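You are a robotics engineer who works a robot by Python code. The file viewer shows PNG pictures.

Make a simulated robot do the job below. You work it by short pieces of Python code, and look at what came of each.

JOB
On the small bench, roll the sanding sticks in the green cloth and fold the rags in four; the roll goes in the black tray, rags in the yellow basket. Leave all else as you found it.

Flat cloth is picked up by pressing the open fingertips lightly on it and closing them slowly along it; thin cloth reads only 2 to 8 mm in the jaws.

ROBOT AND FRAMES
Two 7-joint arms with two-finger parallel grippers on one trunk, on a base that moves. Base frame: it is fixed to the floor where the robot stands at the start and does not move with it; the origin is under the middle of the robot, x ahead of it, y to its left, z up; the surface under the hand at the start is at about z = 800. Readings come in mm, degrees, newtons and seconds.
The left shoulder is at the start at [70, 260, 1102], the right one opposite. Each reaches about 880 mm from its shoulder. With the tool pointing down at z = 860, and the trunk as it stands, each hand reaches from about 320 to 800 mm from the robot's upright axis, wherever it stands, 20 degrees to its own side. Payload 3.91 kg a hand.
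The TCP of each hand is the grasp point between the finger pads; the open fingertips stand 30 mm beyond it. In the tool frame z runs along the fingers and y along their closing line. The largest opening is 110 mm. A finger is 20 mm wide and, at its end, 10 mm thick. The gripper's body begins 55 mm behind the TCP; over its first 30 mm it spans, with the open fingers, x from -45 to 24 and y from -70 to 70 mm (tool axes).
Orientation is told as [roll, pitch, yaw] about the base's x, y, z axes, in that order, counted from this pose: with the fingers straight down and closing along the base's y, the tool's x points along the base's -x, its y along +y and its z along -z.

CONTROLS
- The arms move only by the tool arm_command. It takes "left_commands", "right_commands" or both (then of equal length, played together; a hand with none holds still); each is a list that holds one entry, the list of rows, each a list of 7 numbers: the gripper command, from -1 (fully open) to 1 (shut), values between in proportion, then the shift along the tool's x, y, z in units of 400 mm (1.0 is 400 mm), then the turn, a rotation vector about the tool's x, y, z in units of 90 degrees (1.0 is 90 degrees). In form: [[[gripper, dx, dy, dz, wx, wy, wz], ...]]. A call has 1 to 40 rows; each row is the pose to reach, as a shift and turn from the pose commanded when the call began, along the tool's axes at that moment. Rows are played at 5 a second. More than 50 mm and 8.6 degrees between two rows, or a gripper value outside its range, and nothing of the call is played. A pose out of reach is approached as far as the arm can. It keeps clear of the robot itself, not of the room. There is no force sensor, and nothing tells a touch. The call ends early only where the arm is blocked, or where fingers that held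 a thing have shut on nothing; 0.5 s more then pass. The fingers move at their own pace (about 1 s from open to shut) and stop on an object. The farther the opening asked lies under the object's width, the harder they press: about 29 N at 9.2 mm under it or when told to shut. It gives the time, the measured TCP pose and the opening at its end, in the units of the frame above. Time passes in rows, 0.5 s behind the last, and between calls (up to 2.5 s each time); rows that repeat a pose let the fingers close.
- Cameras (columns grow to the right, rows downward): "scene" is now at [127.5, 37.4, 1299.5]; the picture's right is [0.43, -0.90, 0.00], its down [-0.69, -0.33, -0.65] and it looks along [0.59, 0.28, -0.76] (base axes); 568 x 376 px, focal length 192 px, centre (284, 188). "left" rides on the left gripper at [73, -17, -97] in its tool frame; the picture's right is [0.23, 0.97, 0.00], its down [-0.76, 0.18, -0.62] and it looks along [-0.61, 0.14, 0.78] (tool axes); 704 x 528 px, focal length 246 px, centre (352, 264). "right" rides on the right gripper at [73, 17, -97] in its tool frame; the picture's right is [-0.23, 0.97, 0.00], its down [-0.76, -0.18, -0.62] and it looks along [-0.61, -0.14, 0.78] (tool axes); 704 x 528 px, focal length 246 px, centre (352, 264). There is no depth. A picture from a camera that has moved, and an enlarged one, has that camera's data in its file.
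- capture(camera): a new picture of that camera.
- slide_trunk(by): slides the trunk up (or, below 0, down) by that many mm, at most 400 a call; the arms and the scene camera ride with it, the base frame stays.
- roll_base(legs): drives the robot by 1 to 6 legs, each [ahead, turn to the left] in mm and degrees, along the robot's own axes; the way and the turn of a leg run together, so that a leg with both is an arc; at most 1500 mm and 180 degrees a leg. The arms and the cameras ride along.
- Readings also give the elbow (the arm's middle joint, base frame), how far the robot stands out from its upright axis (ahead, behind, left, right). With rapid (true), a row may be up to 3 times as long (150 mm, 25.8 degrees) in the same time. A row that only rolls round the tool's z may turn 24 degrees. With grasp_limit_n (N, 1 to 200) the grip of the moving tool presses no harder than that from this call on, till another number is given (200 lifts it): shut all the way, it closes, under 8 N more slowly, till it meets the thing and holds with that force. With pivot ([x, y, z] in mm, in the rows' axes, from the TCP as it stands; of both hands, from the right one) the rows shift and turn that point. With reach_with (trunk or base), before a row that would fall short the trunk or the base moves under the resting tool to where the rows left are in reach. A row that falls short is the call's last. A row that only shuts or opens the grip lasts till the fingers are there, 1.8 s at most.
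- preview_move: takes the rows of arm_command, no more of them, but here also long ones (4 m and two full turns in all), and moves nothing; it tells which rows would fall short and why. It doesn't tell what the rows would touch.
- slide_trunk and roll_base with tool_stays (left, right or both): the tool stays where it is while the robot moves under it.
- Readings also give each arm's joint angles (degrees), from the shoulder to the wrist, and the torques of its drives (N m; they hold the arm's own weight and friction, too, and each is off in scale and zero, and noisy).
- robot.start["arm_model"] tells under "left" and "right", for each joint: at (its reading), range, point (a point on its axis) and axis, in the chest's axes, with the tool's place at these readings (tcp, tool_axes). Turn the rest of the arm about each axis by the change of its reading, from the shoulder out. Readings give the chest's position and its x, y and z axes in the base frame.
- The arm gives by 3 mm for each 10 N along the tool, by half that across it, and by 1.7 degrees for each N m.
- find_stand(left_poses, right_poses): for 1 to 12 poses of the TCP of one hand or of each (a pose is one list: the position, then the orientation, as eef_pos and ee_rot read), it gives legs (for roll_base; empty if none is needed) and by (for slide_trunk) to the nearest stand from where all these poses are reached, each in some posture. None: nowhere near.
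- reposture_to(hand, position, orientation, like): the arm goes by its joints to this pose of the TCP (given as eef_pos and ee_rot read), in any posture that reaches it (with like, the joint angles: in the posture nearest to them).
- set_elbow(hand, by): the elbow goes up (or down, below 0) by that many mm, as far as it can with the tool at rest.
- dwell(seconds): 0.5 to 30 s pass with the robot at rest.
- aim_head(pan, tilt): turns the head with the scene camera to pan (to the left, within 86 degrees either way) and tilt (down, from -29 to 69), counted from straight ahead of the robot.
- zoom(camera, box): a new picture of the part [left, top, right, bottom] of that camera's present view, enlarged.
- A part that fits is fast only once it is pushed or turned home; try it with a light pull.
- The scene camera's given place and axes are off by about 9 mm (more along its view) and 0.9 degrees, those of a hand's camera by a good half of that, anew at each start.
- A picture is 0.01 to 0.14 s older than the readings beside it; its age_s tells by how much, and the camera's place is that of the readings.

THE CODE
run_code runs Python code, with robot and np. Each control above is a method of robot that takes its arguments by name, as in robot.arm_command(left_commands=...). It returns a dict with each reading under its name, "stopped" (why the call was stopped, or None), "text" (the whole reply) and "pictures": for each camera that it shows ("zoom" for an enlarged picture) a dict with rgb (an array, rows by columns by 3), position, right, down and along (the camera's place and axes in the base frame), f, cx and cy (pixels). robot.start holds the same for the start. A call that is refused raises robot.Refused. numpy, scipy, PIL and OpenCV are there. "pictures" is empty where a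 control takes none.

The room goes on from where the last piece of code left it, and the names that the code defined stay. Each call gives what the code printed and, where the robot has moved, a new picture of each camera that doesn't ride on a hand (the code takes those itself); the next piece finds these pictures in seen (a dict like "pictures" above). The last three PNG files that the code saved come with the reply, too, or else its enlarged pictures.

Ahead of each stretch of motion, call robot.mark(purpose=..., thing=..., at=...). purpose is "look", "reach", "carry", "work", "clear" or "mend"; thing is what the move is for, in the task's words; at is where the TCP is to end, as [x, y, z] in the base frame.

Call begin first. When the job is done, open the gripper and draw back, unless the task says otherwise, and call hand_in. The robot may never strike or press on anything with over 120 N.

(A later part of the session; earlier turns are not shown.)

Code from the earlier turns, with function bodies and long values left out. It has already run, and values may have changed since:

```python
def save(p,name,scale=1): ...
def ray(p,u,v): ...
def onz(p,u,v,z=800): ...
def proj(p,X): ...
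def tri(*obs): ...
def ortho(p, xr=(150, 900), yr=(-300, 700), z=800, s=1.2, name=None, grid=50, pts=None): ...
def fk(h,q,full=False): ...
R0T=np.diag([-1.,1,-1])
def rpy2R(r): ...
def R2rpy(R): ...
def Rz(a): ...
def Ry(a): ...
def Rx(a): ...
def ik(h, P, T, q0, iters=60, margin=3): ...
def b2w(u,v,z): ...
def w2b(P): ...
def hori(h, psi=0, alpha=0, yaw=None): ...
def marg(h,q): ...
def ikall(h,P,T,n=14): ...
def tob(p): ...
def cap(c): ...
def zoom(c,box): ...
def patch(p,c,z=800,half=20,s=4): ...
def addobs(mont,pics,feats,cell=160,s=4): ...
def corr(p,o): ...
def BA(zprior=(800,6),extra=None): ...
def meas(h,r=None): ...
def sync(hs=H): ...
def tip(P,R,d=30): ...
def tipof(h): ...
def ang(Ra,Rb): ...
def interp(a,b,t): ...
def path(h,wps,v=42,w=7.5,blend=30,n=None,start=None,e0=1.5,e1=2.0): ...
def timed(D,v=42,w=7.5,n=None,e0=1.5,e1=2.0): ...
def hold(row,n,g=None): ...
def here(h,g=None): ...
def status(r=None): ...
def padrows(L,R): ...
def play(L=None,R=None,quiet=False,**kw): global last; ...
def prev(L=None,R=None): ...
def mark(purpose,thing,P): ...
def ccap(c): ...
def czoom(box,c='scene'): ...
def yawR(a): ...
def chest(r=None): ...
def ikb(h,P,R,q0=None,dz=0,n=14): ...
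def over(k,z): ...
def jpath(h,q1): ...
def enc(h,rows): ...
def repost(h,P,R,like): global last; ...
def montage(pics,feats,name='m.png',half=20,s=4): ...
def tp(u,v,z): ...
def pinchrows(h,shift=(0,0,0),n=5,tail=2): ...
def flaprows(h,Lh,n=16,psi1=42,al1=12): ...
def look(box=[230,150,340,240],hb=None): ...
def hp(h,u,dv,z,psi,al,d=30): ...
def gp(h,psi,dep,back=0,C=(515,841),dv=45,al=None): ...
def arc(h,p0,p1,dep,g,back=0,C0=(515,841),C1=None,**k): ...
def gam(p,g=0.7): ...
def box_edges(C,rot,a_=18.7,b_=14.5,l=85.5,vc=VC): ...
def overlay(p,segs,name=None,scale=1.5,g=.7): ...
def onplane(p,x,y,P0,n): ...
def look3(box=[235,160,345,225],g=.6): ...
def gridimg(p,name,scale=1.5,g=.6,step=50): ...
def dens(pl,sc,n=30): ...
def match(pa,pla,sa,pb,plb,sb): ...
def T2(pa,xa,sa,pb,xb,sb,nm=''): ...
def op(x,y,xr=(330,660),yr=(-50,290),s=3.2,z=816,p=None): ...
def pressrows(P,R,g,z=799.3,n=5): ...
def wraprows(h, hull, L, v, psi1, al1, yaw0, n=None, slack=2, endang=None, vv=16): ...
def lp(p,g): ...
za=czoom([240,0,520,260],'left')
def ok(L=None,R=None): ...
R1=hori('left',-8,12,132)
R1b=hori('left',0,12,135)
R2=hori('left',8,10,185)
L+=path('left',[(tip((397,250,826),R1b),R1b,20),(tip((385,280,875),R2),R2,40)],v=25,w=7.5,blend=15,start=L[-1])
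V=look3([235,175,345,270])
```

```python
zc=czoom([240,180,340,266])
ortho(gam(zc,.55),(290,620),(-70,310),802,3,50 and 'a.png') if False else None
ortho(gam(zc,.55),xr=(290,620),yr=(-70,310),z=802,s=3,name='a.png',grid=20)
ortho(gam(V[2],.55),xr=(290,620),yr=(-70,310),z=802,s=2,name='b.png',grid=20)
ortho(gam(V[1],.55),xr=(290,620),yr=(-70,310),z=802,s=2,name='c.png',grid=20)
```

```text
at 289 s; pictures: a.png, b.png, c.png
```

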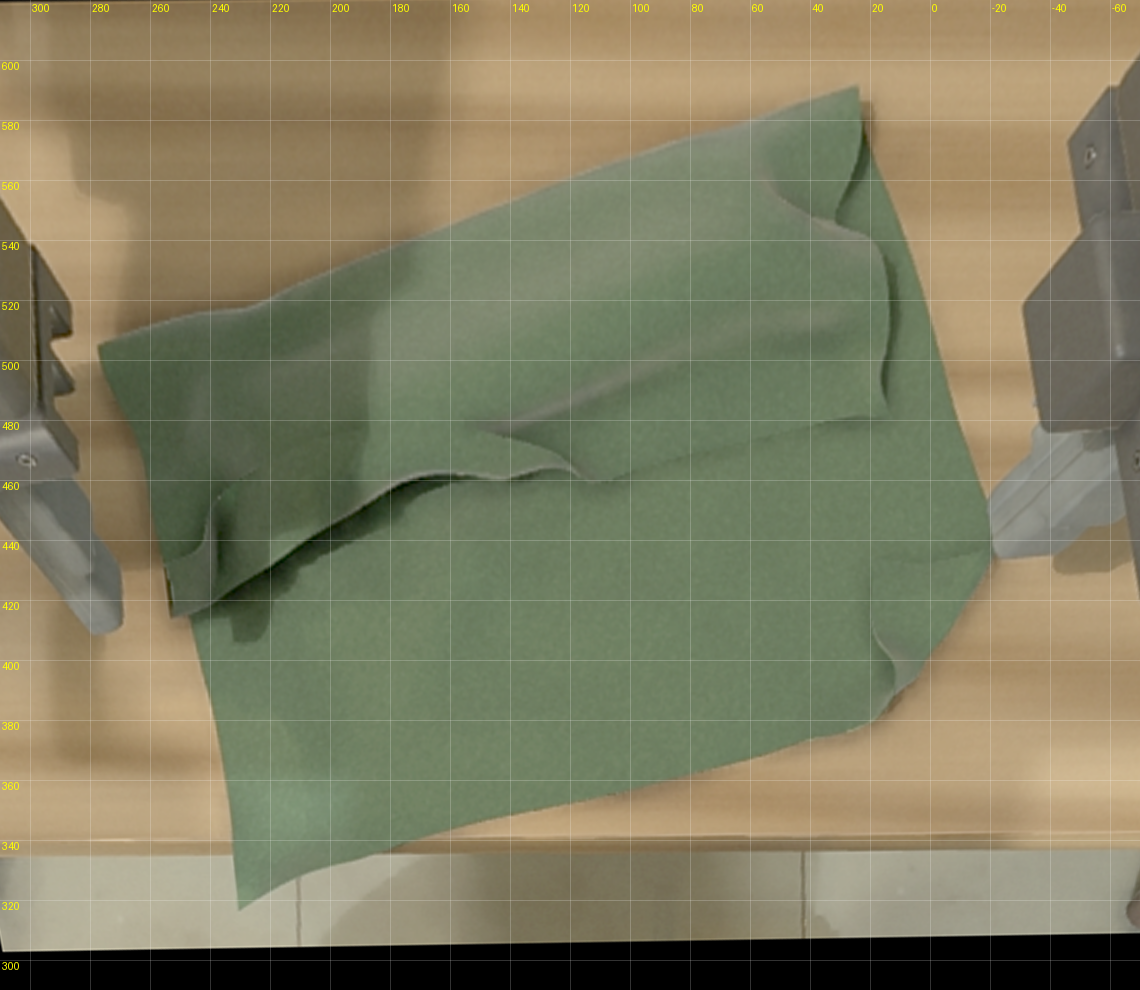

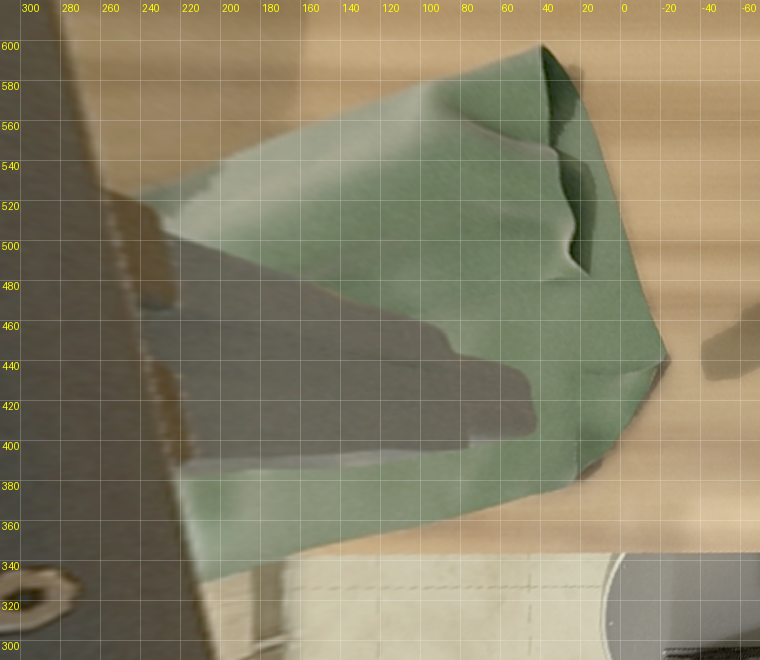

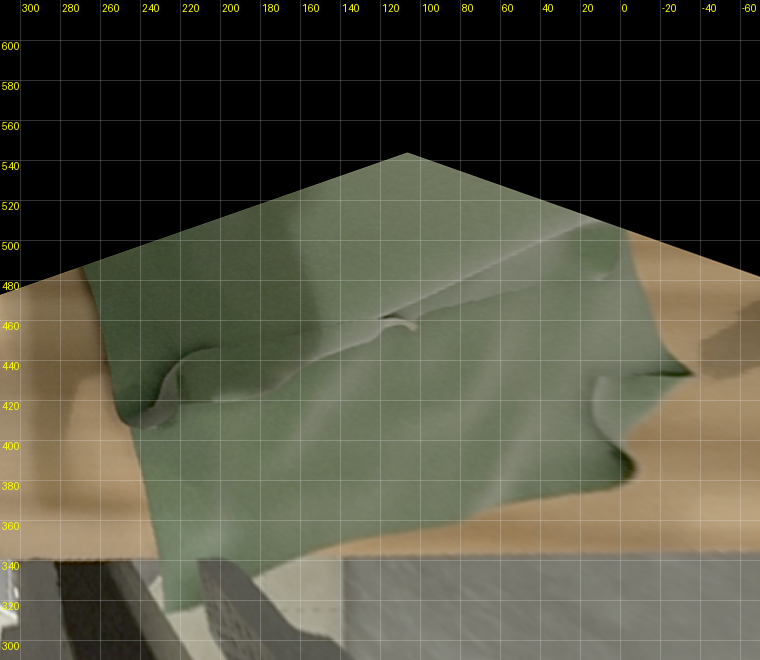

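```python
from scipy.spatial import cKDTree
def boxpts(x,y,z,s=7):
    g=[np.linspace(a,b,max(2,int((b-a)/s)+1)) for a,b in (x,y,z)]
    P=np.stack(np.meshgrid(*g,indexing='ij'),-1);m=np.zeros(P.shape[:3],bool)
    m[[0,-1]]=1;m[:,[0,-1]]=1;m[:,:,[0,-1]]=1
    return P[m]
def handpts(h,g):
    s=-1 if h=='left' else 1
    c=[boxpts((-10,10),(g/2,g/2+10),(8,30)),boxpts((-10,10),(-g/2-10,-g/2),(8,30)),boxpts((-12,12),(g/2,g/2+18),(-55,8)),boxpts((-12,12),(-g/2-18,-g/2),(-55,8)),
       boxpts((-26,26),(-70,70),(-115,-55)),boxpts((-47,-26),(-20,20),(-105,-55)),boxpts((26,95),(s*17-24,s*17+24),(-135,-82))]
    a=np.linspace(0,2*np.pi,40);c.append(np.array([[52*np.cos(t),52*np.sin(t),z] for t in a for z in np.arange(-300,-114,8)]))
    return np.vstack(c)
def wpts(h,row): return row[0]+handpts(h,row[2])@row[1].T
def clear(l,r): return cKDTree(wpts('left',l)).query(wpts('right',r))[0].min()
th=np.radians(21);f=np.array([np.cos(th),np.sin(th),0]);a_=np.array([-np.sin(th),np.cos(th),0])
N0=np.array([453,203,0.])-80*a_     # middle of the stack's near face
print(N0)
Rp=hori('left',0,0,201)
push=(tip(N0-40*f+[0,0,805],Rp),Rp,90)
for al in (30,40,48):
  for yw in (90,105,130,160):
    Ra=Rz(15)@hori('right',0,al,yw-15)
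    an=(tip((392,58,806),Ra),Ra,0)
    print(al,yw,round(clear(push,an)),round(wpts('right',an)[:,2].min()))
```

```text
[481.66943596 128.31356588   0.        ]
30 90 4 800
30 105 2 801
30 130 1 799
30 160 1 799
40 90 14 798
40 105 4 800
40 130 1 797
40 160 1 797
48 90 16 797
48 105 16 799
48 130 2 796
48 160 2 796
at 289 s; pictures: none, as the robot has not moved
```

```python
Ra=hori('right',0,0,105)
AR=np.array([403,52.])
R=path('right',[(tp(*AR,835),Ra,40),(tp(*AR,805),Ra,40)],v=22,w=6,blend=15,e1=1)+[(tp(*AR,z),Ra,40) for z in (801.8,799.8)]
C=np.array([531,151,0.])
L=path('left',[(tp(*(C[:2]-[25,-12]),868),Rp,90),(tp(*C[:2],822),Rp,90)],v=30,w=6,blend=25,e1=1.5)+[(tp(*C[:2],z),Rp,90) for z in (818,816.3,816.3)]
L+=[(tp(*(C+d*f)[:2],816.3),Rp,90) for d in (3,8,14,19,21)]
L+=path('left',[(tp(*(C+22*f)[:2],850),Rp,90)],v=18,start=L[-1])
print(len(L),len(R),min(clear(l,R[min(i,len(R)-1)]) for i,l in enumerate(L)))
ok(L,R)
mark('work','green cloth',L[-1][0])
play(L,R)
V=look3([235,175,345,270])
```

```text
21 9 30.934851467964616
21 rows: every row is in reach
NOTE ["left joints allow a turn about the tool's z of: [200.0, -160.0]", "right joints allow a turn about the tool's z of: [70.0, -270.0]"]
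left tip [550.8 158.  850.3] dev [-0.9 -0.8  0.3] 0.3 gap 90.2 q [101, -1, -120, 91, -59, 10, 22] elb [ 490.  360. 1257.]
right tip [402.7  51.9 801.6] dev [-0.2 -0.2  1.8] 0.4 gap 40.0 q [91, 6, -117, 123, -67, -14, 100] elb [ 503. -138. 1192.]
t 293.2 stopped None chest z 1202.0
at 293 s; pictures: scene, a.png, b.png, c.png
```

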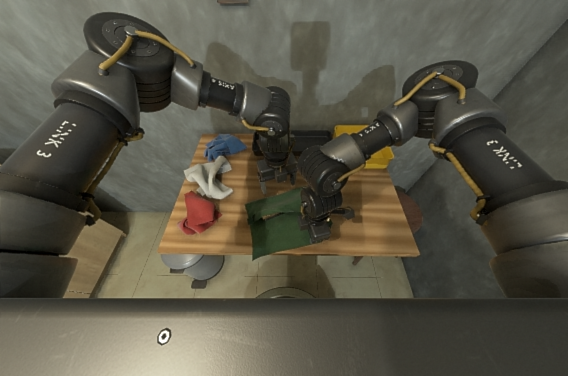

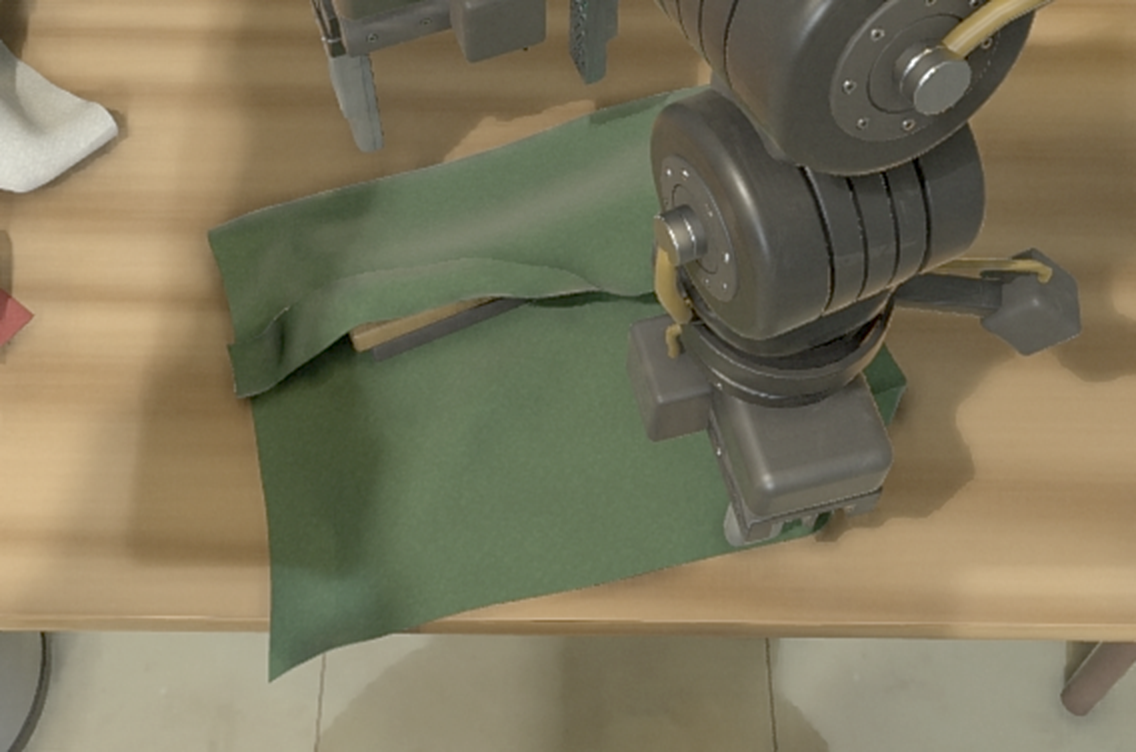

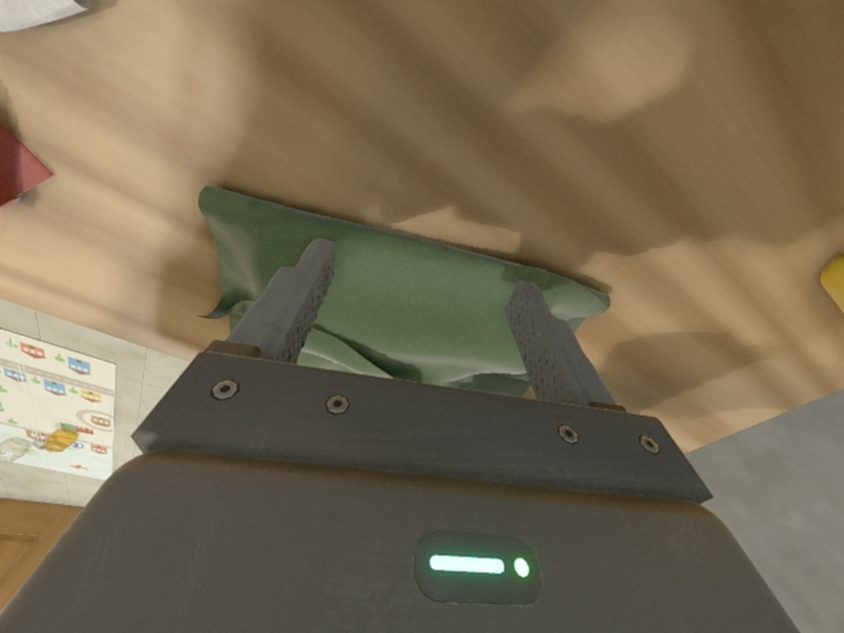

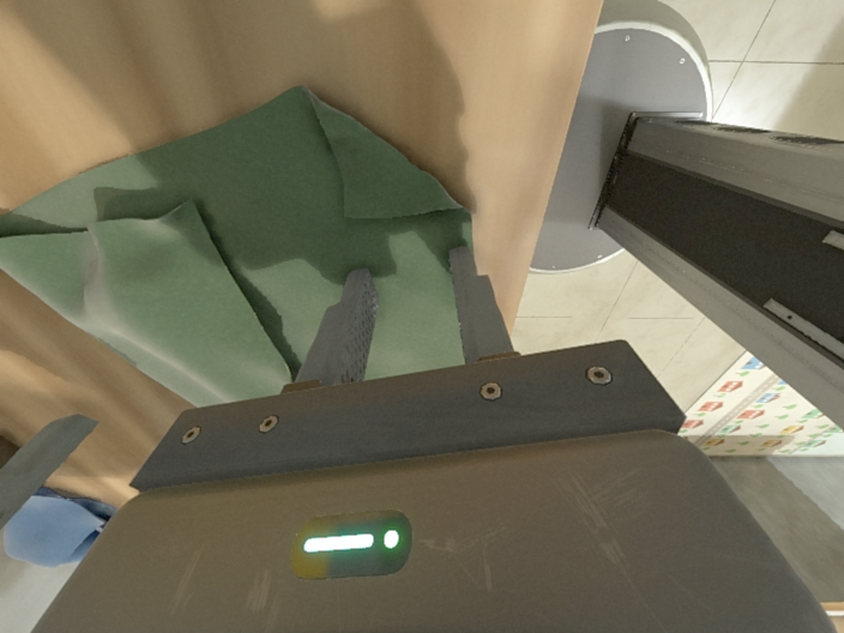

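```python
za=czoom([150,140,520,335],'left');save(gam(za,.5),'a.png',2)
zc=czoom([250,185,314,232]);save(gam(zc,.55),'c.png',2)
zb=czoom([0,140,280,350],'right');save(gam(zb,.55),'b.png',1.6)
```

```text
at 293 s; pictures: a.png, c.png, b.png
```

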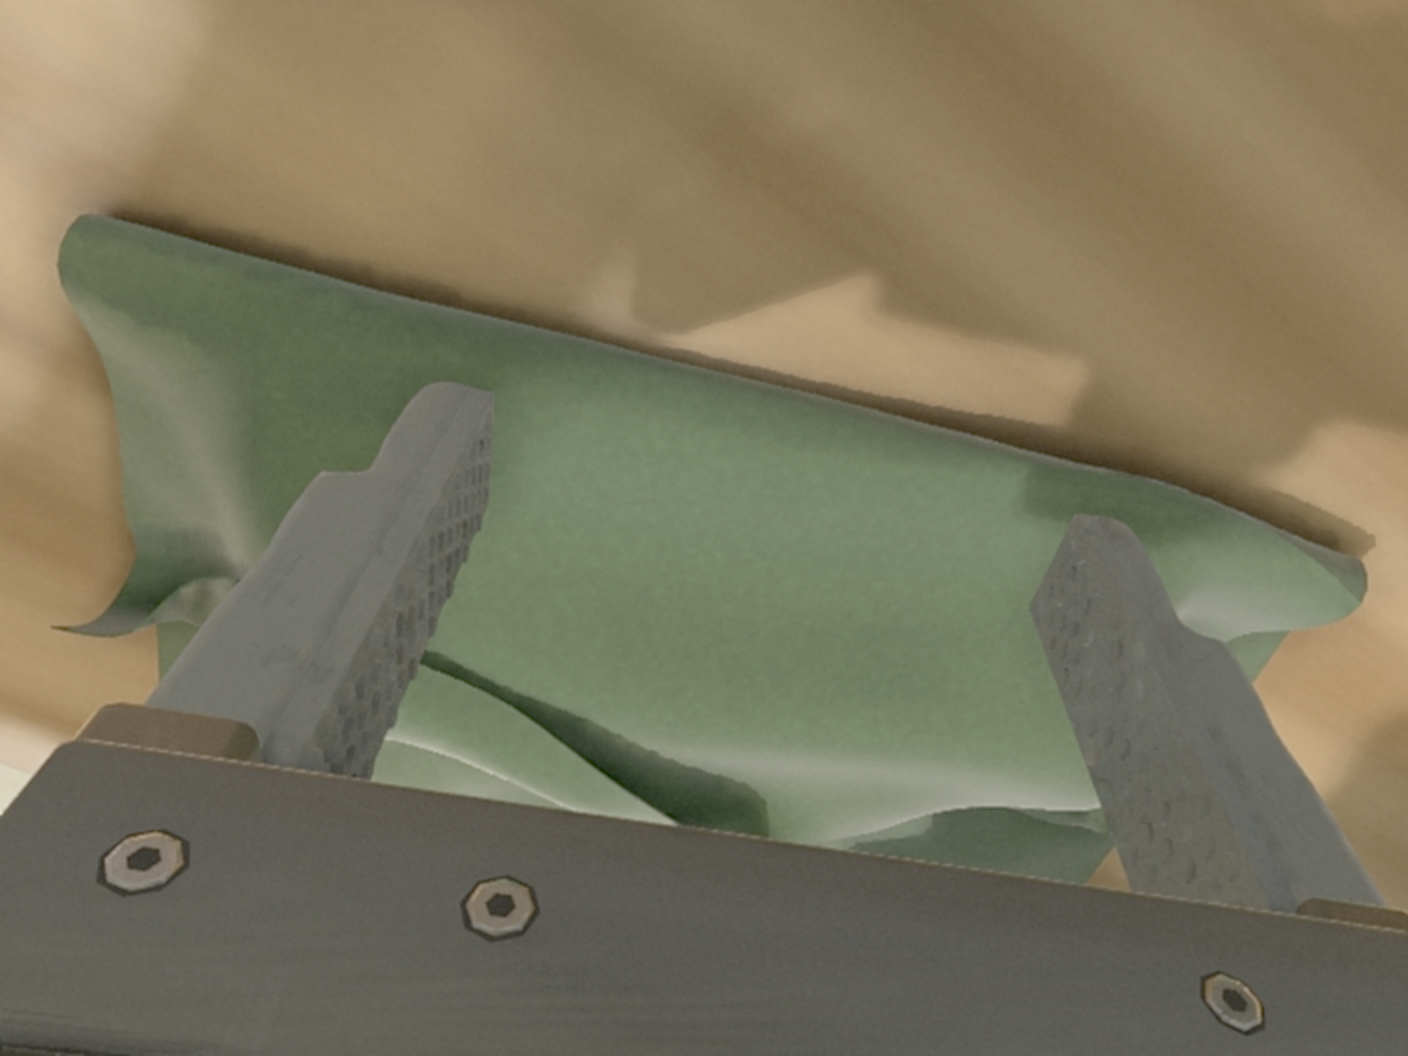

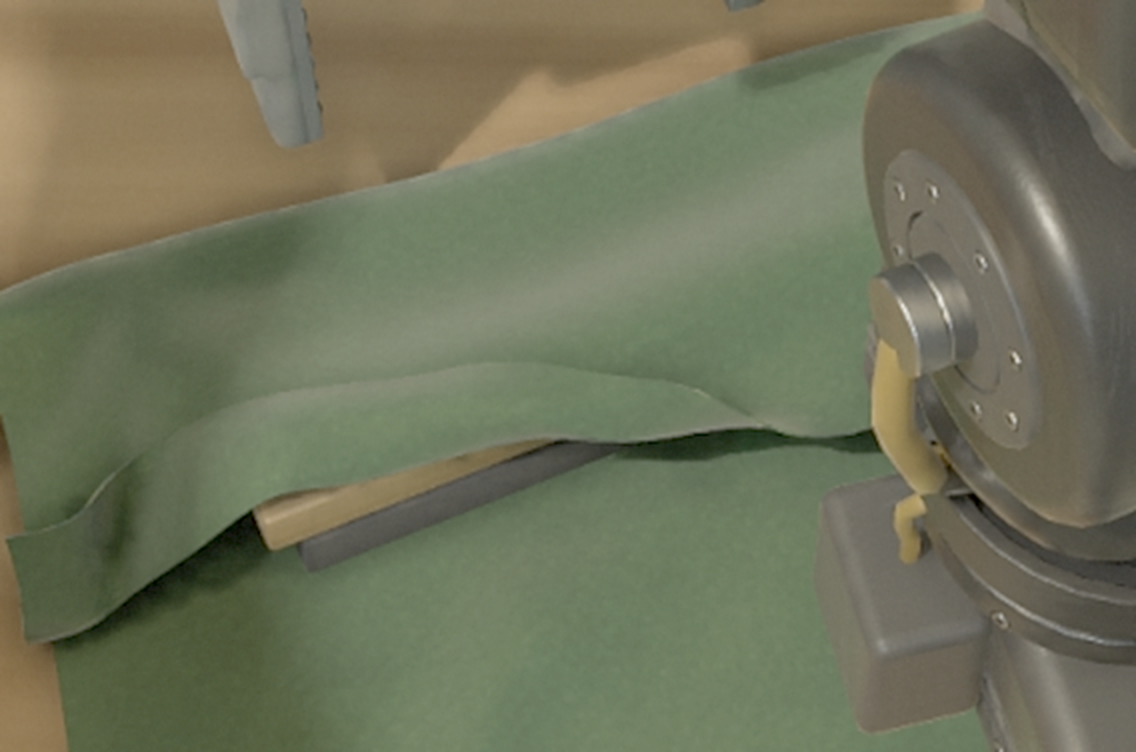

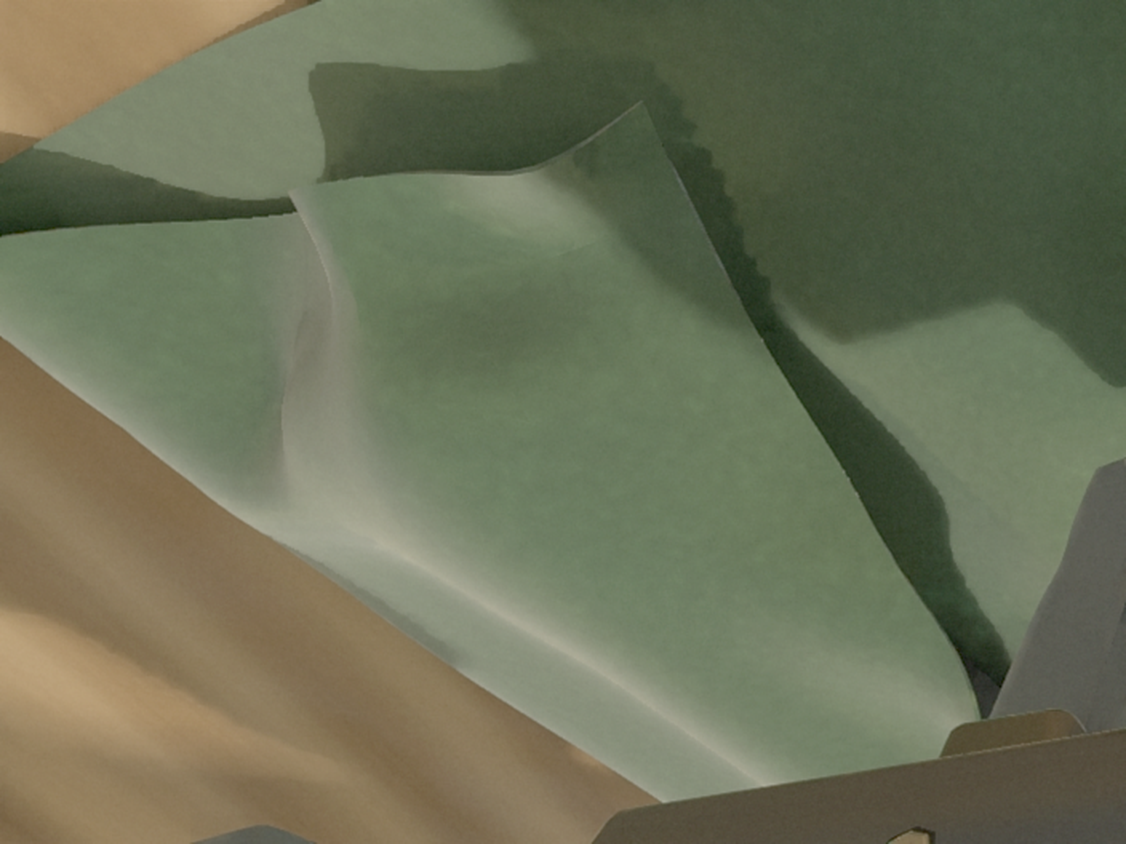

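```python
def pk(X): X=np.array(X,float)-N0; return np.array([X@f,X@a_,X[2]]).round(1)
print('near face',[pk(onz(zc,x/2,y/2,801.6)) for x,y in [(312,572),(480,507),(620,452)]])
print('brown top edge',[pk(onz(zc,x/2,y/2,831)) for x,y in [(268,524),(400,478)]])
print('F left cam',[pk(onz(za,x/2,y/2,806)) for x,y in [(95,214),(400,296),(700,365),(1000,447),(1150,478),(1350,556)]])
print('F scene',[pk(onz(zc,x/2,y/2,810)) for x,y in [(0,292),(200,231),(440,171),(700,80),(980,12)]])
X=match(za,[(425,665),(470,685),(530,720),(600,770),(670,820)],2,zc,[(130,462),(190,425),(270,394),(400,376),(490,363),(600,371),(700,390),(760,420)],2)
print([pk(x) for x in X])
print('fold', [pk(onz(zc,x/2,y/2,836)) for x,y in [(255,505),(400,468),(550,438),(650,438),(760,428)]])
print('flap edge right',[pk(onz(zb,x/1.6,y/1.6,808)) for x,y in [(642,102),(760,335),(850,480),(950,640)]])
```

```text
near face [array([ -6.3,  77.8, 801.6]), array([ -4.2,  39.9, 801.6]), array([ -2.3,   7.5, 801.6])]
brown top edge [array([ -7.2,  84.7, 831. ]), array([ -6.6,  56.6, 831. ])]
F left cam [array([ 79.1, 127.9, 806. ]), array([ 76.3,  75.8, 806. ]), array([ 75.5,  19. , 806. ]), array([ 71.9, -45. , 806. ]), array([ 72.1, -78.9, 806. ]), array([  63.8, -132.6,  806. ])]
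F scene [array([ 77.3, 123.1, 810. ]), array([ 77.2,  77.7, 810. ]), array([ 73.7,  22.7, 810. ]), array([ 76.5, -41. , 810. ]), array([  71.8, -108.9,  810. ])]
(np.float64(425.0), np.float64(665.0)) [472.9 191.8 837.8] 0.0 (339, 384)
(np.float64(470.0), np.float64(685.0)) [473.9 182.1 838.9] 0.3 (387, 378)
(np.float64(530.0), np.float64(720.0)) [474.6 168.7 841.9] 0.1 (451, 369)
(np.float64(600.0), np.float64(770.0)) [473.2 151.1 845.7] 0.3 (538, 366)
(np.float64(670.0), np.float64(820.0)) [470.  132.2 848. ] 0.1 (630, 377)
[array([ 14.6,  62.4, 837.8]), array([ 12.1,  53. , 838.9]), array([  7.9,  40.3, 841.9]), array([3.000e-01, 2.430e+01, 8.457e+02]), array([ -9.5,   7.8, 848. ])]
fold [array([ -4.7,  86.2, 836. ]), array([ -6.9,  56.4, 836. ]), array([-11. ,  25.7, 836. ]), array([-18. ,   6.7, 836. ]), array([-23.6, -15.1, 836. ])]
flap edge right [array([ -29., -111.,  808.]), array([-19.2, -80. , 808. ]), array([-13.8, -54. , 808. ]), array([ -6.2, -17.4, 808. ])]
at 293 s; pictures: none, as the robot has not moved
```

```python
def PK(p,q,z): return N0+p*f+q*a_+np.array([0,0,z])
def HR(h,psi,al,yaw,t=21): return Rz(t)@hori(h,psi,al,yaw)
R1=HR('left',4,13,180);R2=HR('left',0,22,183);R3=HR('left',-5,26,183);R4=HR('left',-5,26,178)
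W=[(tip(PK(42,36,841),R1),R1,20),(tip(PK(30,37,839),R1),R1,20),(tip(PK(-12,37,839),R1),R1,20),(tip(PK(-29,34,829),R2),R2,20),(tip(PK(-31,14,808.5),R3),R3,0),(tip(PK(-16,12,808),R3),R3,0)]
L=path('left',W,v=15,w=6,blend=[6,4,8,8,8,4],e1=.3)
L+=path('left',[(tip(PK(14,10,808),R4),R4,0)],v=9,start=L[-1],e0=.1,e1=1.5)
print([round(clear(l,here('right'))) for l in L])
print([round(wpts('left',l)[:,2].min(),1) for l in L])
ok(L,None)
```

```text
[57, 55, 57, 55, 46, 33, 21, 13, 16, 16, 11, 9, 8, 8, 9, 10, 11, 11]
[np.float64(848.7), np.float64(845.1), np.float64(841.2), np.float64(837.6), np.float64(834.6), np.float64(833.8), np.float64(833.8), np.float64(833.6), np.float64(828.7), np.float64(824.4), np.float64(813.9), np.float64(804.0), np.float64(803.0), np.float64(802.9), np.float64(802.8), np.float64(802.7), np.float64(802.7), np.float64(802.6)]
18 rows: every row is in reach
at 293 s; pictures: scene
```

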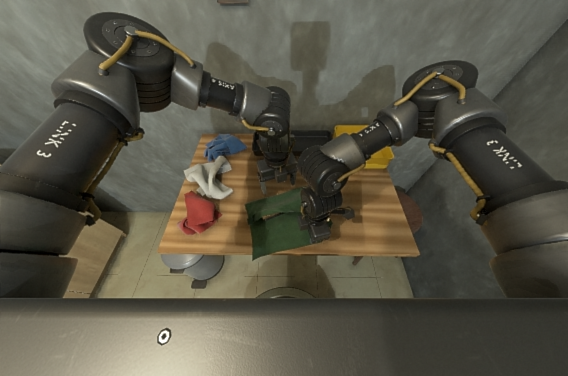

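```python
R2=HR('left',0,25,183);R3=HR('left',-5,31,183);R4=HR('left',-5,31,178)
W=[(tip(PK(42,36,841.3),R1),R1,20),(tip(PK(30,37,839.3),R1),R1,20),(tip(PK(-12,37,839.3),R1),R1,20),(tip(PK(-29,34,830),R2),R2,20),(tip(PK(-31,15,809.5),R3),R3,0),(tip(PK(-16,13,809),R3),R3,0)]
L=path('left',W,v=15,w=6,blend=[6,4,8,8,8,4],e1=.3)
L+=path('left',[(tip(PK(14,12,809),R4),R4,0)],v=9,start=L[-1],e0=.1,e1=1.5)
print([round(clear(l,here('right'))) for l in L])
print([float(round(wpts('left',l)[:,2].min(),1)) for l in L])
ok(L,None)
mark('work','green cloth',L[-1][0])
play(L,None)
V=look3([235,175,345,270])
```

```text
[57, 55, 57, 55, 44, 31, 19, 13, 19, 19, 16, 16, 18, 19, 20, 21, 21, 22]
[848.7, 845.0, 841.2, 837.5, 834.6, 834.1, 834.1, 833.4, 828.0, 821.6, 815.1, 804.4, 803.2, 803.1, 803.0, 803.0, 802.9, 802.9]
18 rows: every row is in reach
NOTE ["left joints allow a turn about the tool's z of: [190.0, -170.0]"]
left tip [489.2 143.1 809.4] dev [-1.2 -1.4  0.4] 0.2 gap 0.0 q [86, 18, -118, 119, -35, -32, 11] elb [ 479.  489. 1164.]
right tip [403.   52.2 801.6] dev [-0.   0.1  1.8] 0.4 gap 40.0 q [91, 6, -117, 123, -67, -14, 100] elb [ 503. -138. 1192.]
t 297.1 stopped None chest z 1201.7
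at 297 s; pictures: scene, a.png, b.png, c.png
```

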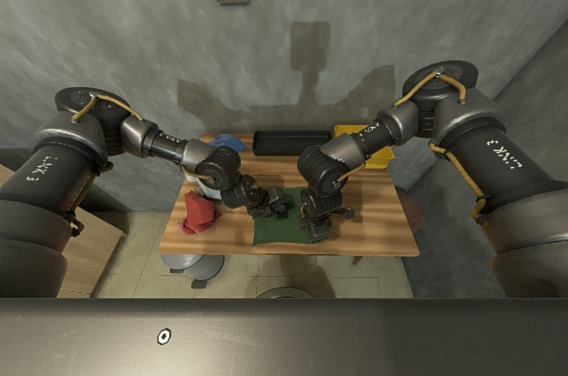

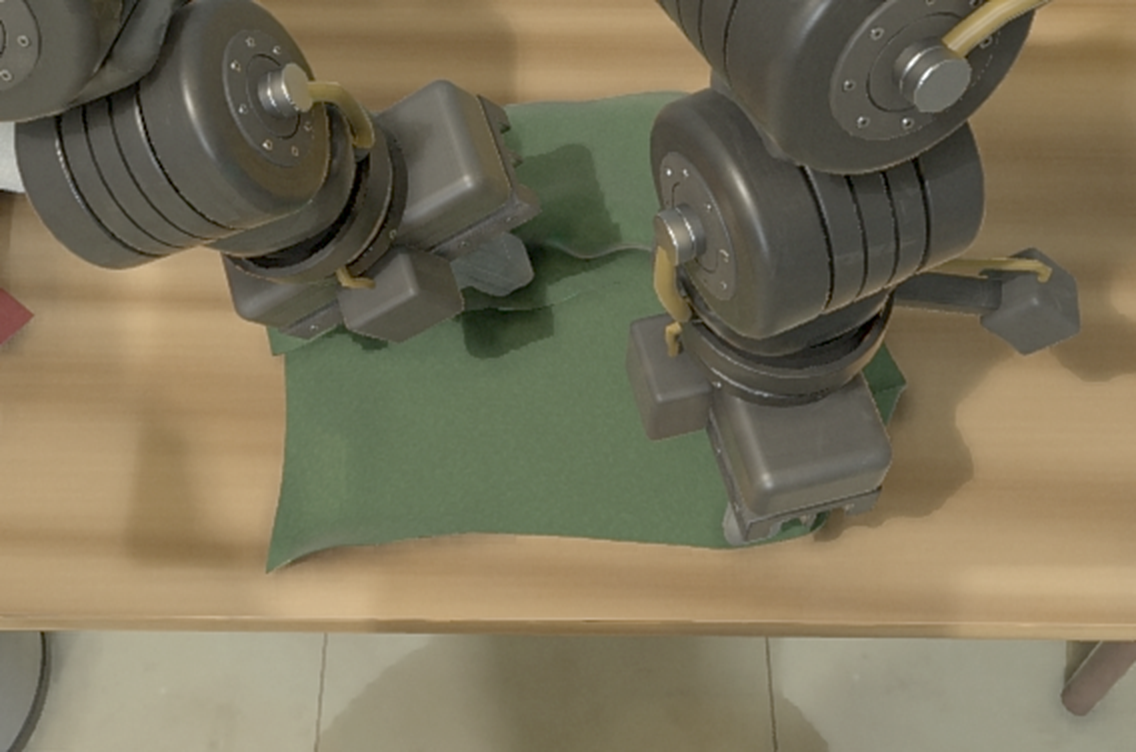

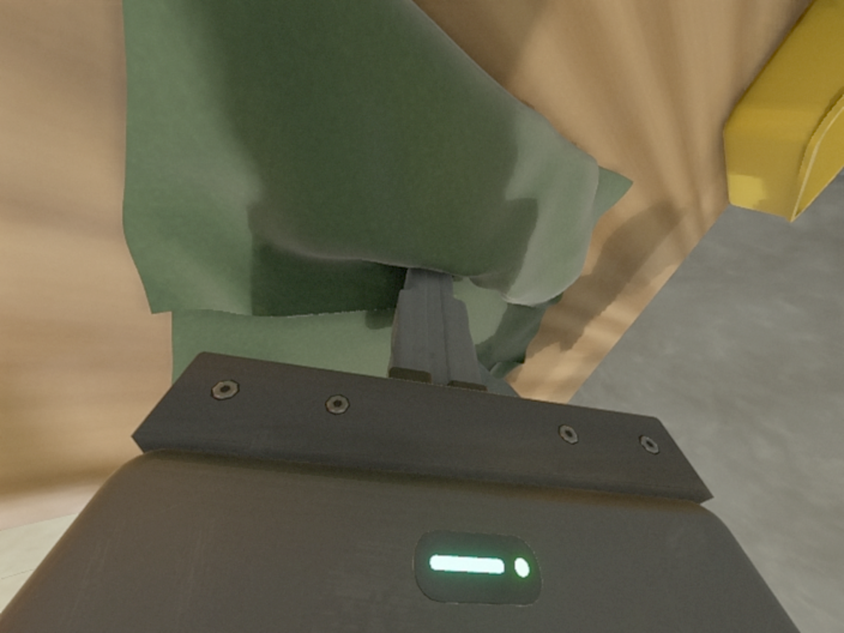

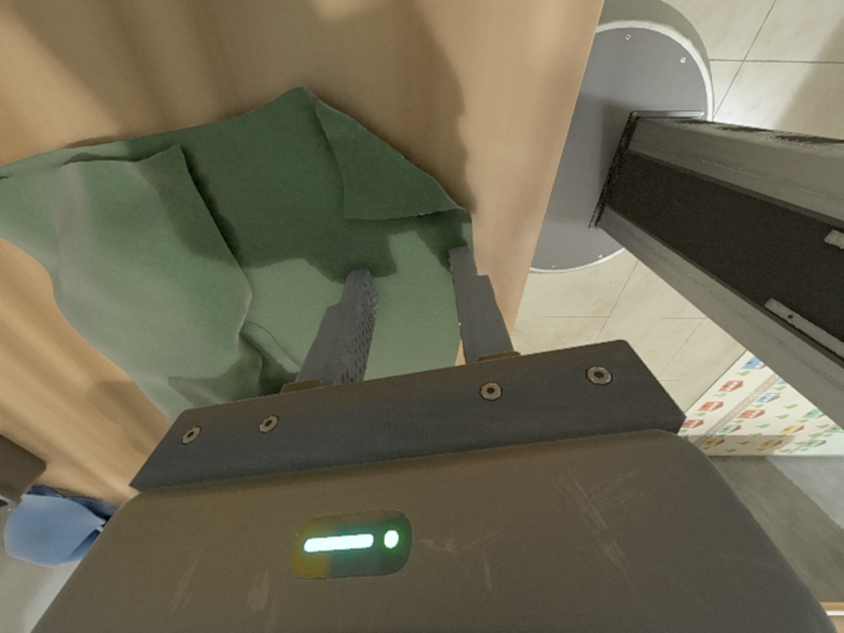

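```python
Rn=hori('left',0,10,255)
W=[(tip(PK(-4,14,817),R4),R4,0),(tip((432,190,862),hori('left',-2,22,222)),hori('left',-2,22,222),30),(tip((412,215,850),Rn),Rn,40)]
L=path('left',W,v=22,w=7.5,blend=[8,20,20])
print([round(clear(l,here('right'))) for l in L])
ok(L,None)
mark('reach','green cloth',L[-1][0])
play(L,None)
V=look3([240,165,340,250])
```

```text
[22, 25, 33, 43, 54, 62, 68, 73, 74, 75, 76, 77]
12 rows: every row is in reach
NOTE ["left joints allow a turn about the tool's z of: [260.0, -80.0]"]
left tip [411.8 213.9 850.1] dev [-0.3 -1.   0.1] 0.3 gap 40.0 q [99, 14, -118, 130, -55, -13, 93] elb [ 485.  463. 1246.]
right tip [402.9  52.2 801.6] dev [-0.1  0.1  1.8] 0.4 gap 40.0 q [91, 6, -117, 123, -67, -14, 100] elb [ 503. -138. 1192.]
t 300.1 stopped None chest z 1202.2
at 300 s; pictures: scene, a.png, b.png, c.png
```

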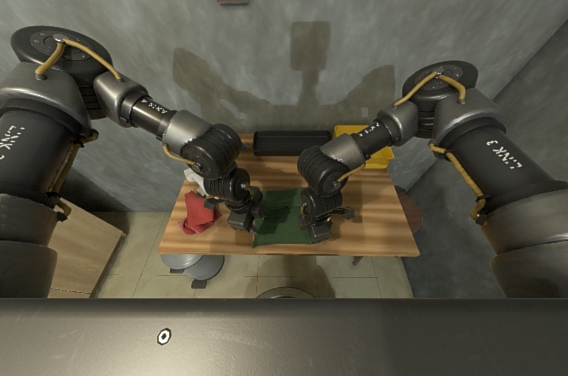

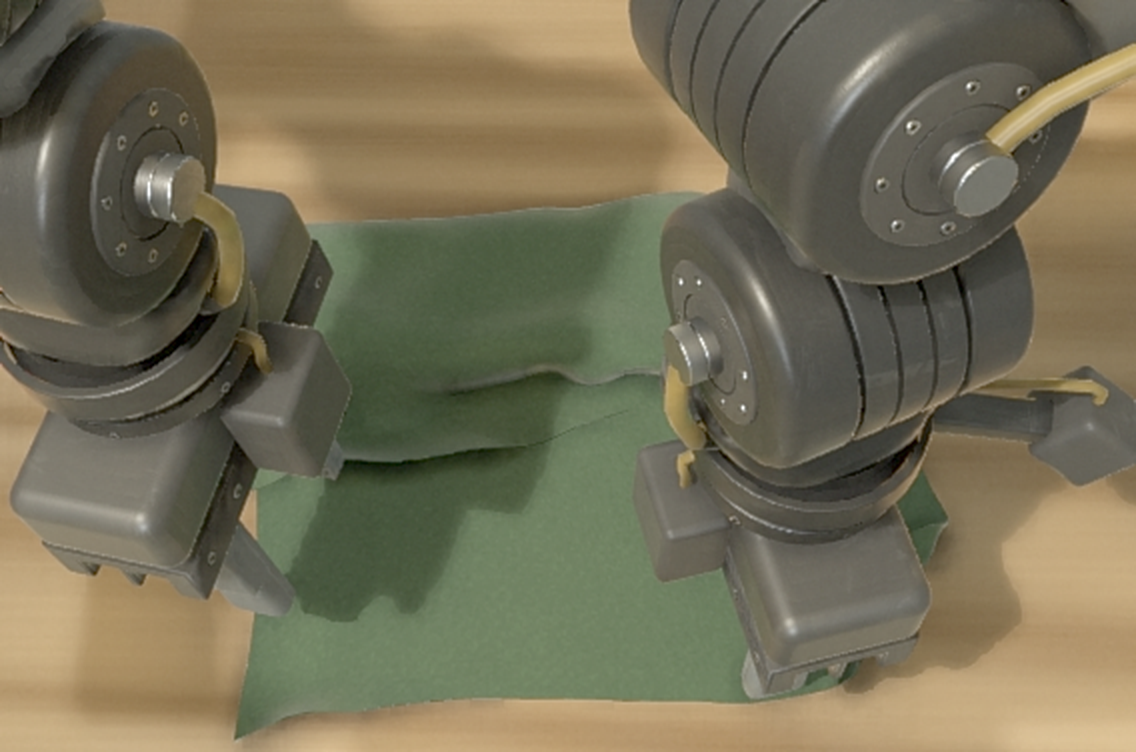

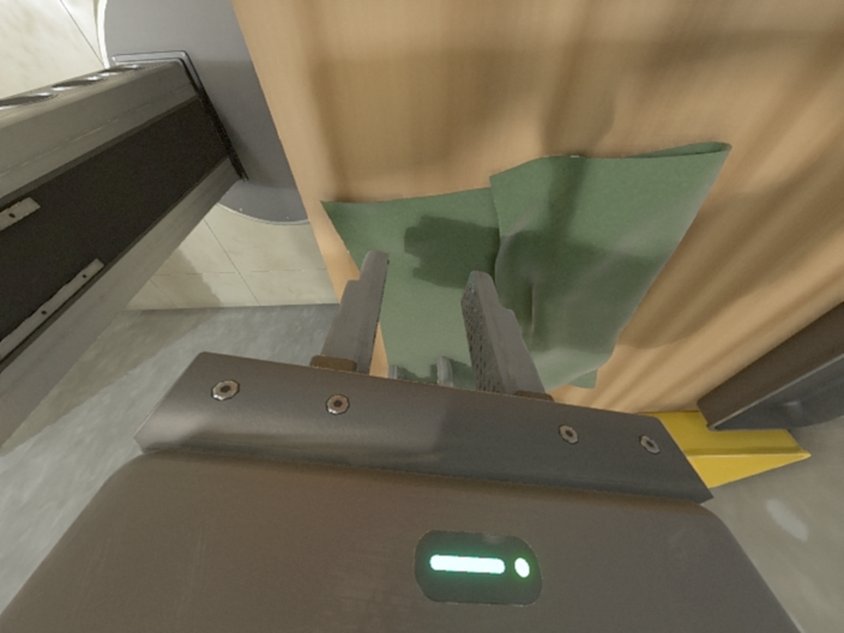

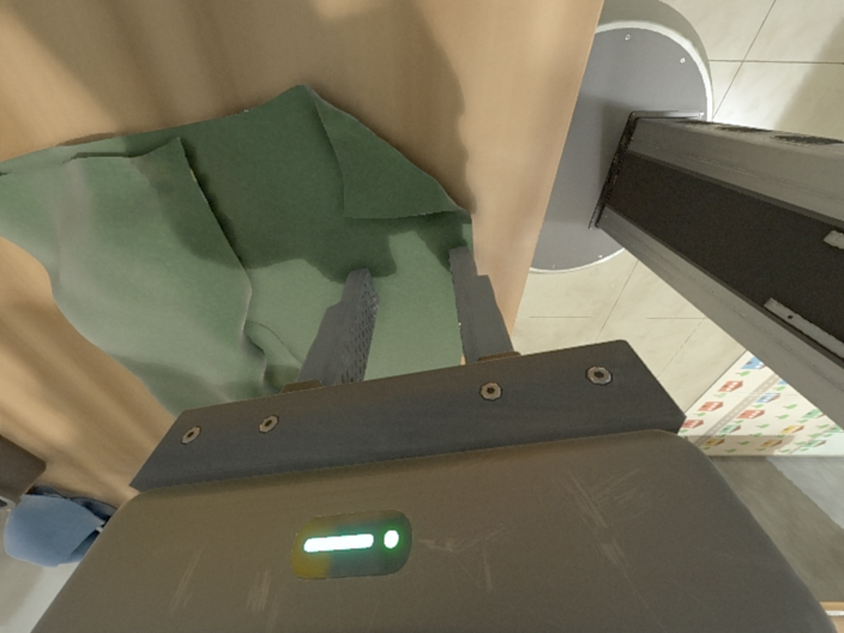

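```python
ortho(gam(V[0],.55),xr=(330,630),yr=(-70,290),z=802,s=3,name='a.png',grid=20)
za=czoom([380,100,630,340],'left');save(gam(za,.5),'b.png',1.8)
zb=czoom([0,100,280,350],'right');save(gam(zb,.5),'c.png',1.6)
```

```text
at 300 s; pictures: a.png, b.png, c.png
```

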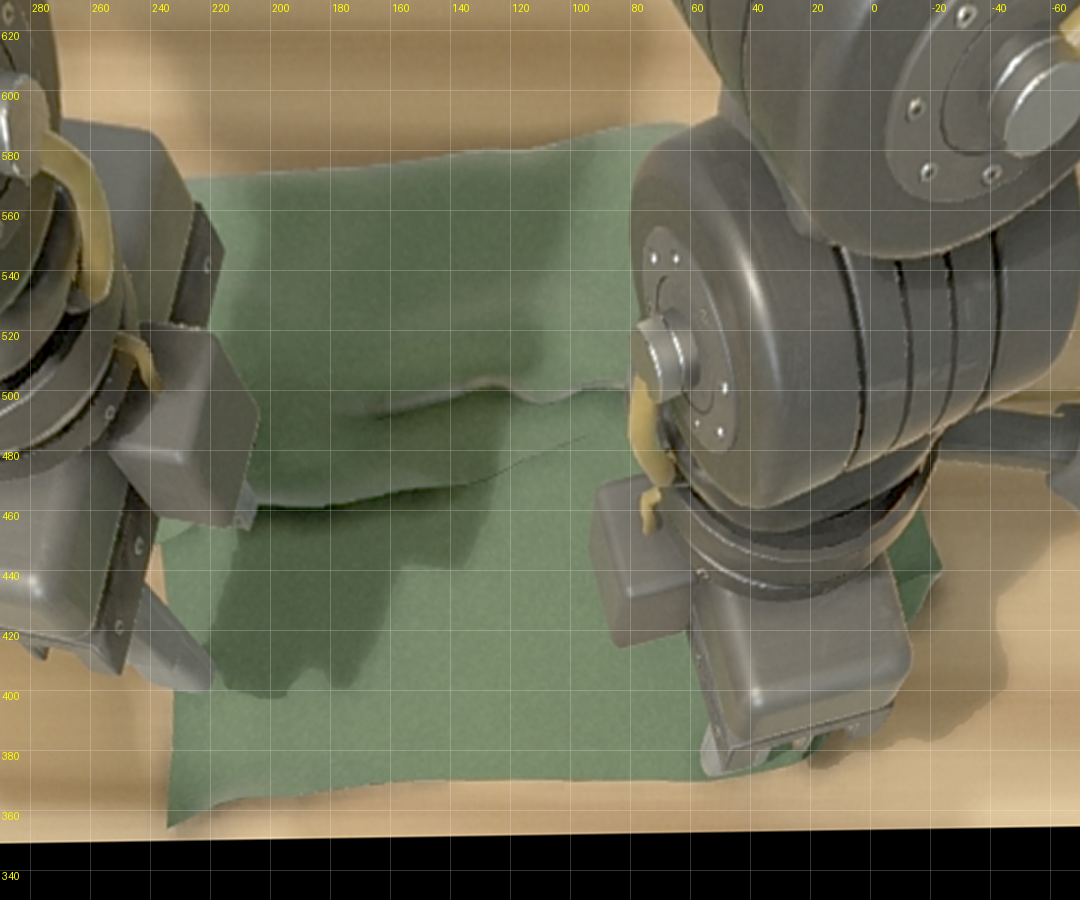

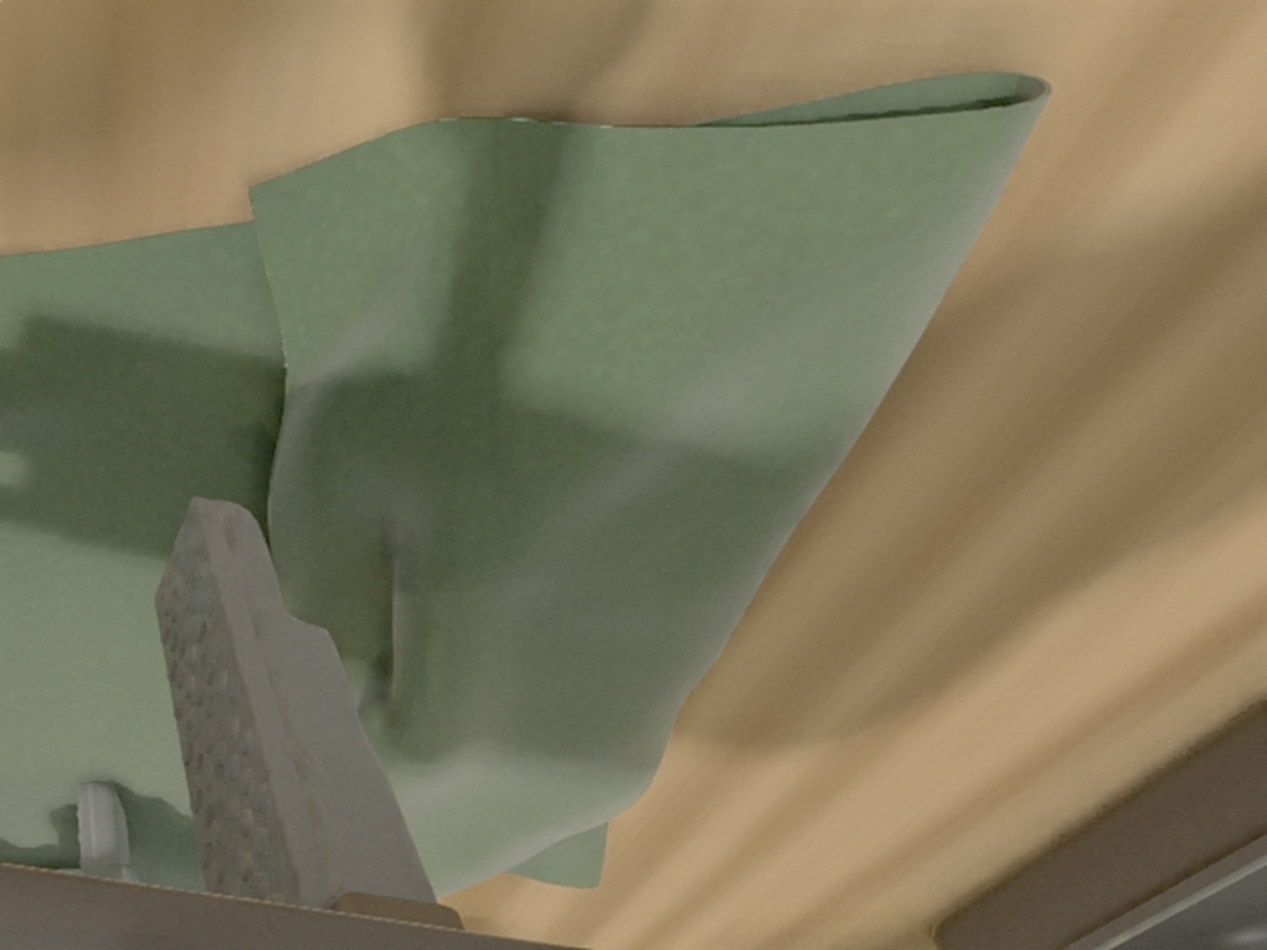

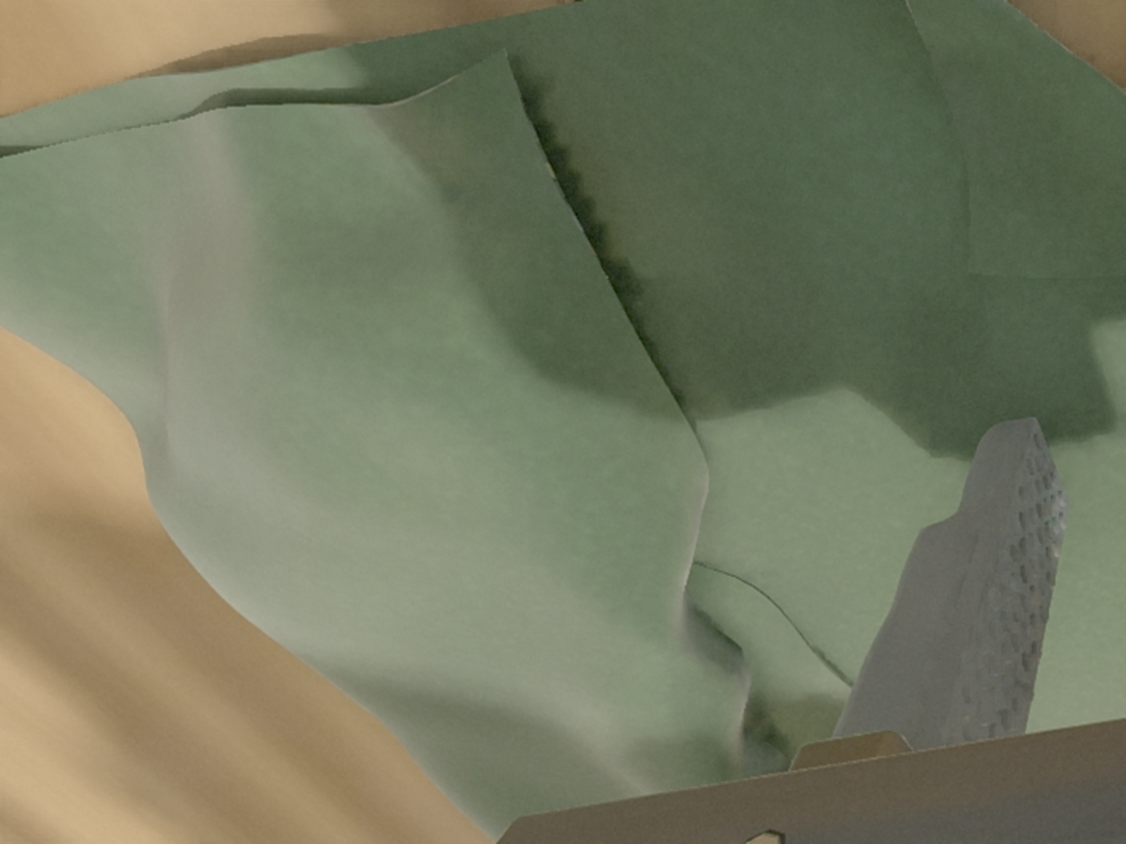

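```python
zc=czoom([268,182,316,226]);save(gam(zc,.45),'a.png',2)
print('left side edge')
print([onz(za,x/1.8,y/1.8,z).round(0).tolist() for x,y,z in [(250,187,803),(1050,90,807),(700,125,802),(1000,72,802)]])
for q in [(395,560),(400,690),(650,785),(690,695),(800,525),(940,300)]: print('L',q,[onz(za,q[0]/1.8,q[1]/1.8,z).round(0).tolist() for z in (810,820,832)])
for q in [(507,48),(705,470),(688,600),(745,665),(742,760),(130,420),(150,500),(230,605),(380,720)]: print('R',q,[onz(zb,q[0]/1.6,q[1]/1.6,z).round(0).tolist() for z in (803,810,820,832)])
```

```text
left side edge
[[447.0, 243.0, 803.0], [565.0, 255.0, 807.0], [518.0, 250.0, 802.0], [561.0, 256.0, 802.0]]
L (395, 560) [[489.0, 163.0, 810.0], [484.0, 173.0, 820.0], [478.0, 185.0, 832.0]]
L (400, 690) [[502.0, 117.0, 810.0], [496.0, 130.0, 820.0], [489.0, 145.0, 832.0]]
L (650, 785) [[587.0, 69.0, 810.0], [575.0, 85.0, 820.0], [562.0, 104.0, 832.0]]
L (690, 695) [[578.0, 112.0, 810.0], [567.0, 125.0, 820.0], [554.0, 140.0, 832.0]]
L (800, 525) [[574.0, 170.0, 810.0], [563.0, 179.0, 820.0], [551.0, 190.0, 832.0]]
L (940, 300) [[569.0, 222.0, 810.0], [559.0, 228.0, 820.0], [546.0, 235.0, 832.0]]
R (507, 48) [[492.0, -7.0, 803.0], [487.0, -8.0, 810.0], [480.0, -9.0, 820.0], [472.0, -11.0, 832.0]]
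R (705, 470) [[488.0, 61.0, 803.0], [483.0, 56.0, 810.0], [477.0, 50.0, 820.0], [469.0, 42.0, 832.0]]
R (688, 600) [[503.0, 94.0, 803.0], [497.0, 88.0, 810.0], [489.0, 78.0, 820.0], [480.0, 68.0, 832.0]]
R (745, 665) [[497.0, 113.0, 803.0], [492.0, 106.0, 810.0], [484.0, 95.0, 820.0], [475.0, 83.0, 832.0]]
R (742, 760) [[508.0, 148.0, 803.0], [502.0, 139.0, 810.0], [494.0, 125.0, 820.0], [484.0, 110.0, 832.0]]
R (130, 420) [[587.0, 53.0, 803.0], [577.0, 49.0, 810.0], [563.0, 43.0, 820.0], [546.0, 35.0, 832.0]]
R (150, 500) [[597.0, 70.0, 803.0], [586.0, 65.0, 810.0], [571.0, 58.0, 820.0], [553.0, 49.0, 832.0]]
R (230, 605) [[600.0, 97.0, 803.0], [590.0, 91.0, 810.0], [574.0, 82.0, 820.0], [556.0, 70.0, 832.0]]
R (380, 720) [[590.0, 134.0, 803.0], [580.0, 126.0, 810.0], [565.0, 114.0, 820.0], [548.0, 99.0, 832.0]]
at 300 s; pictures: a.png
```

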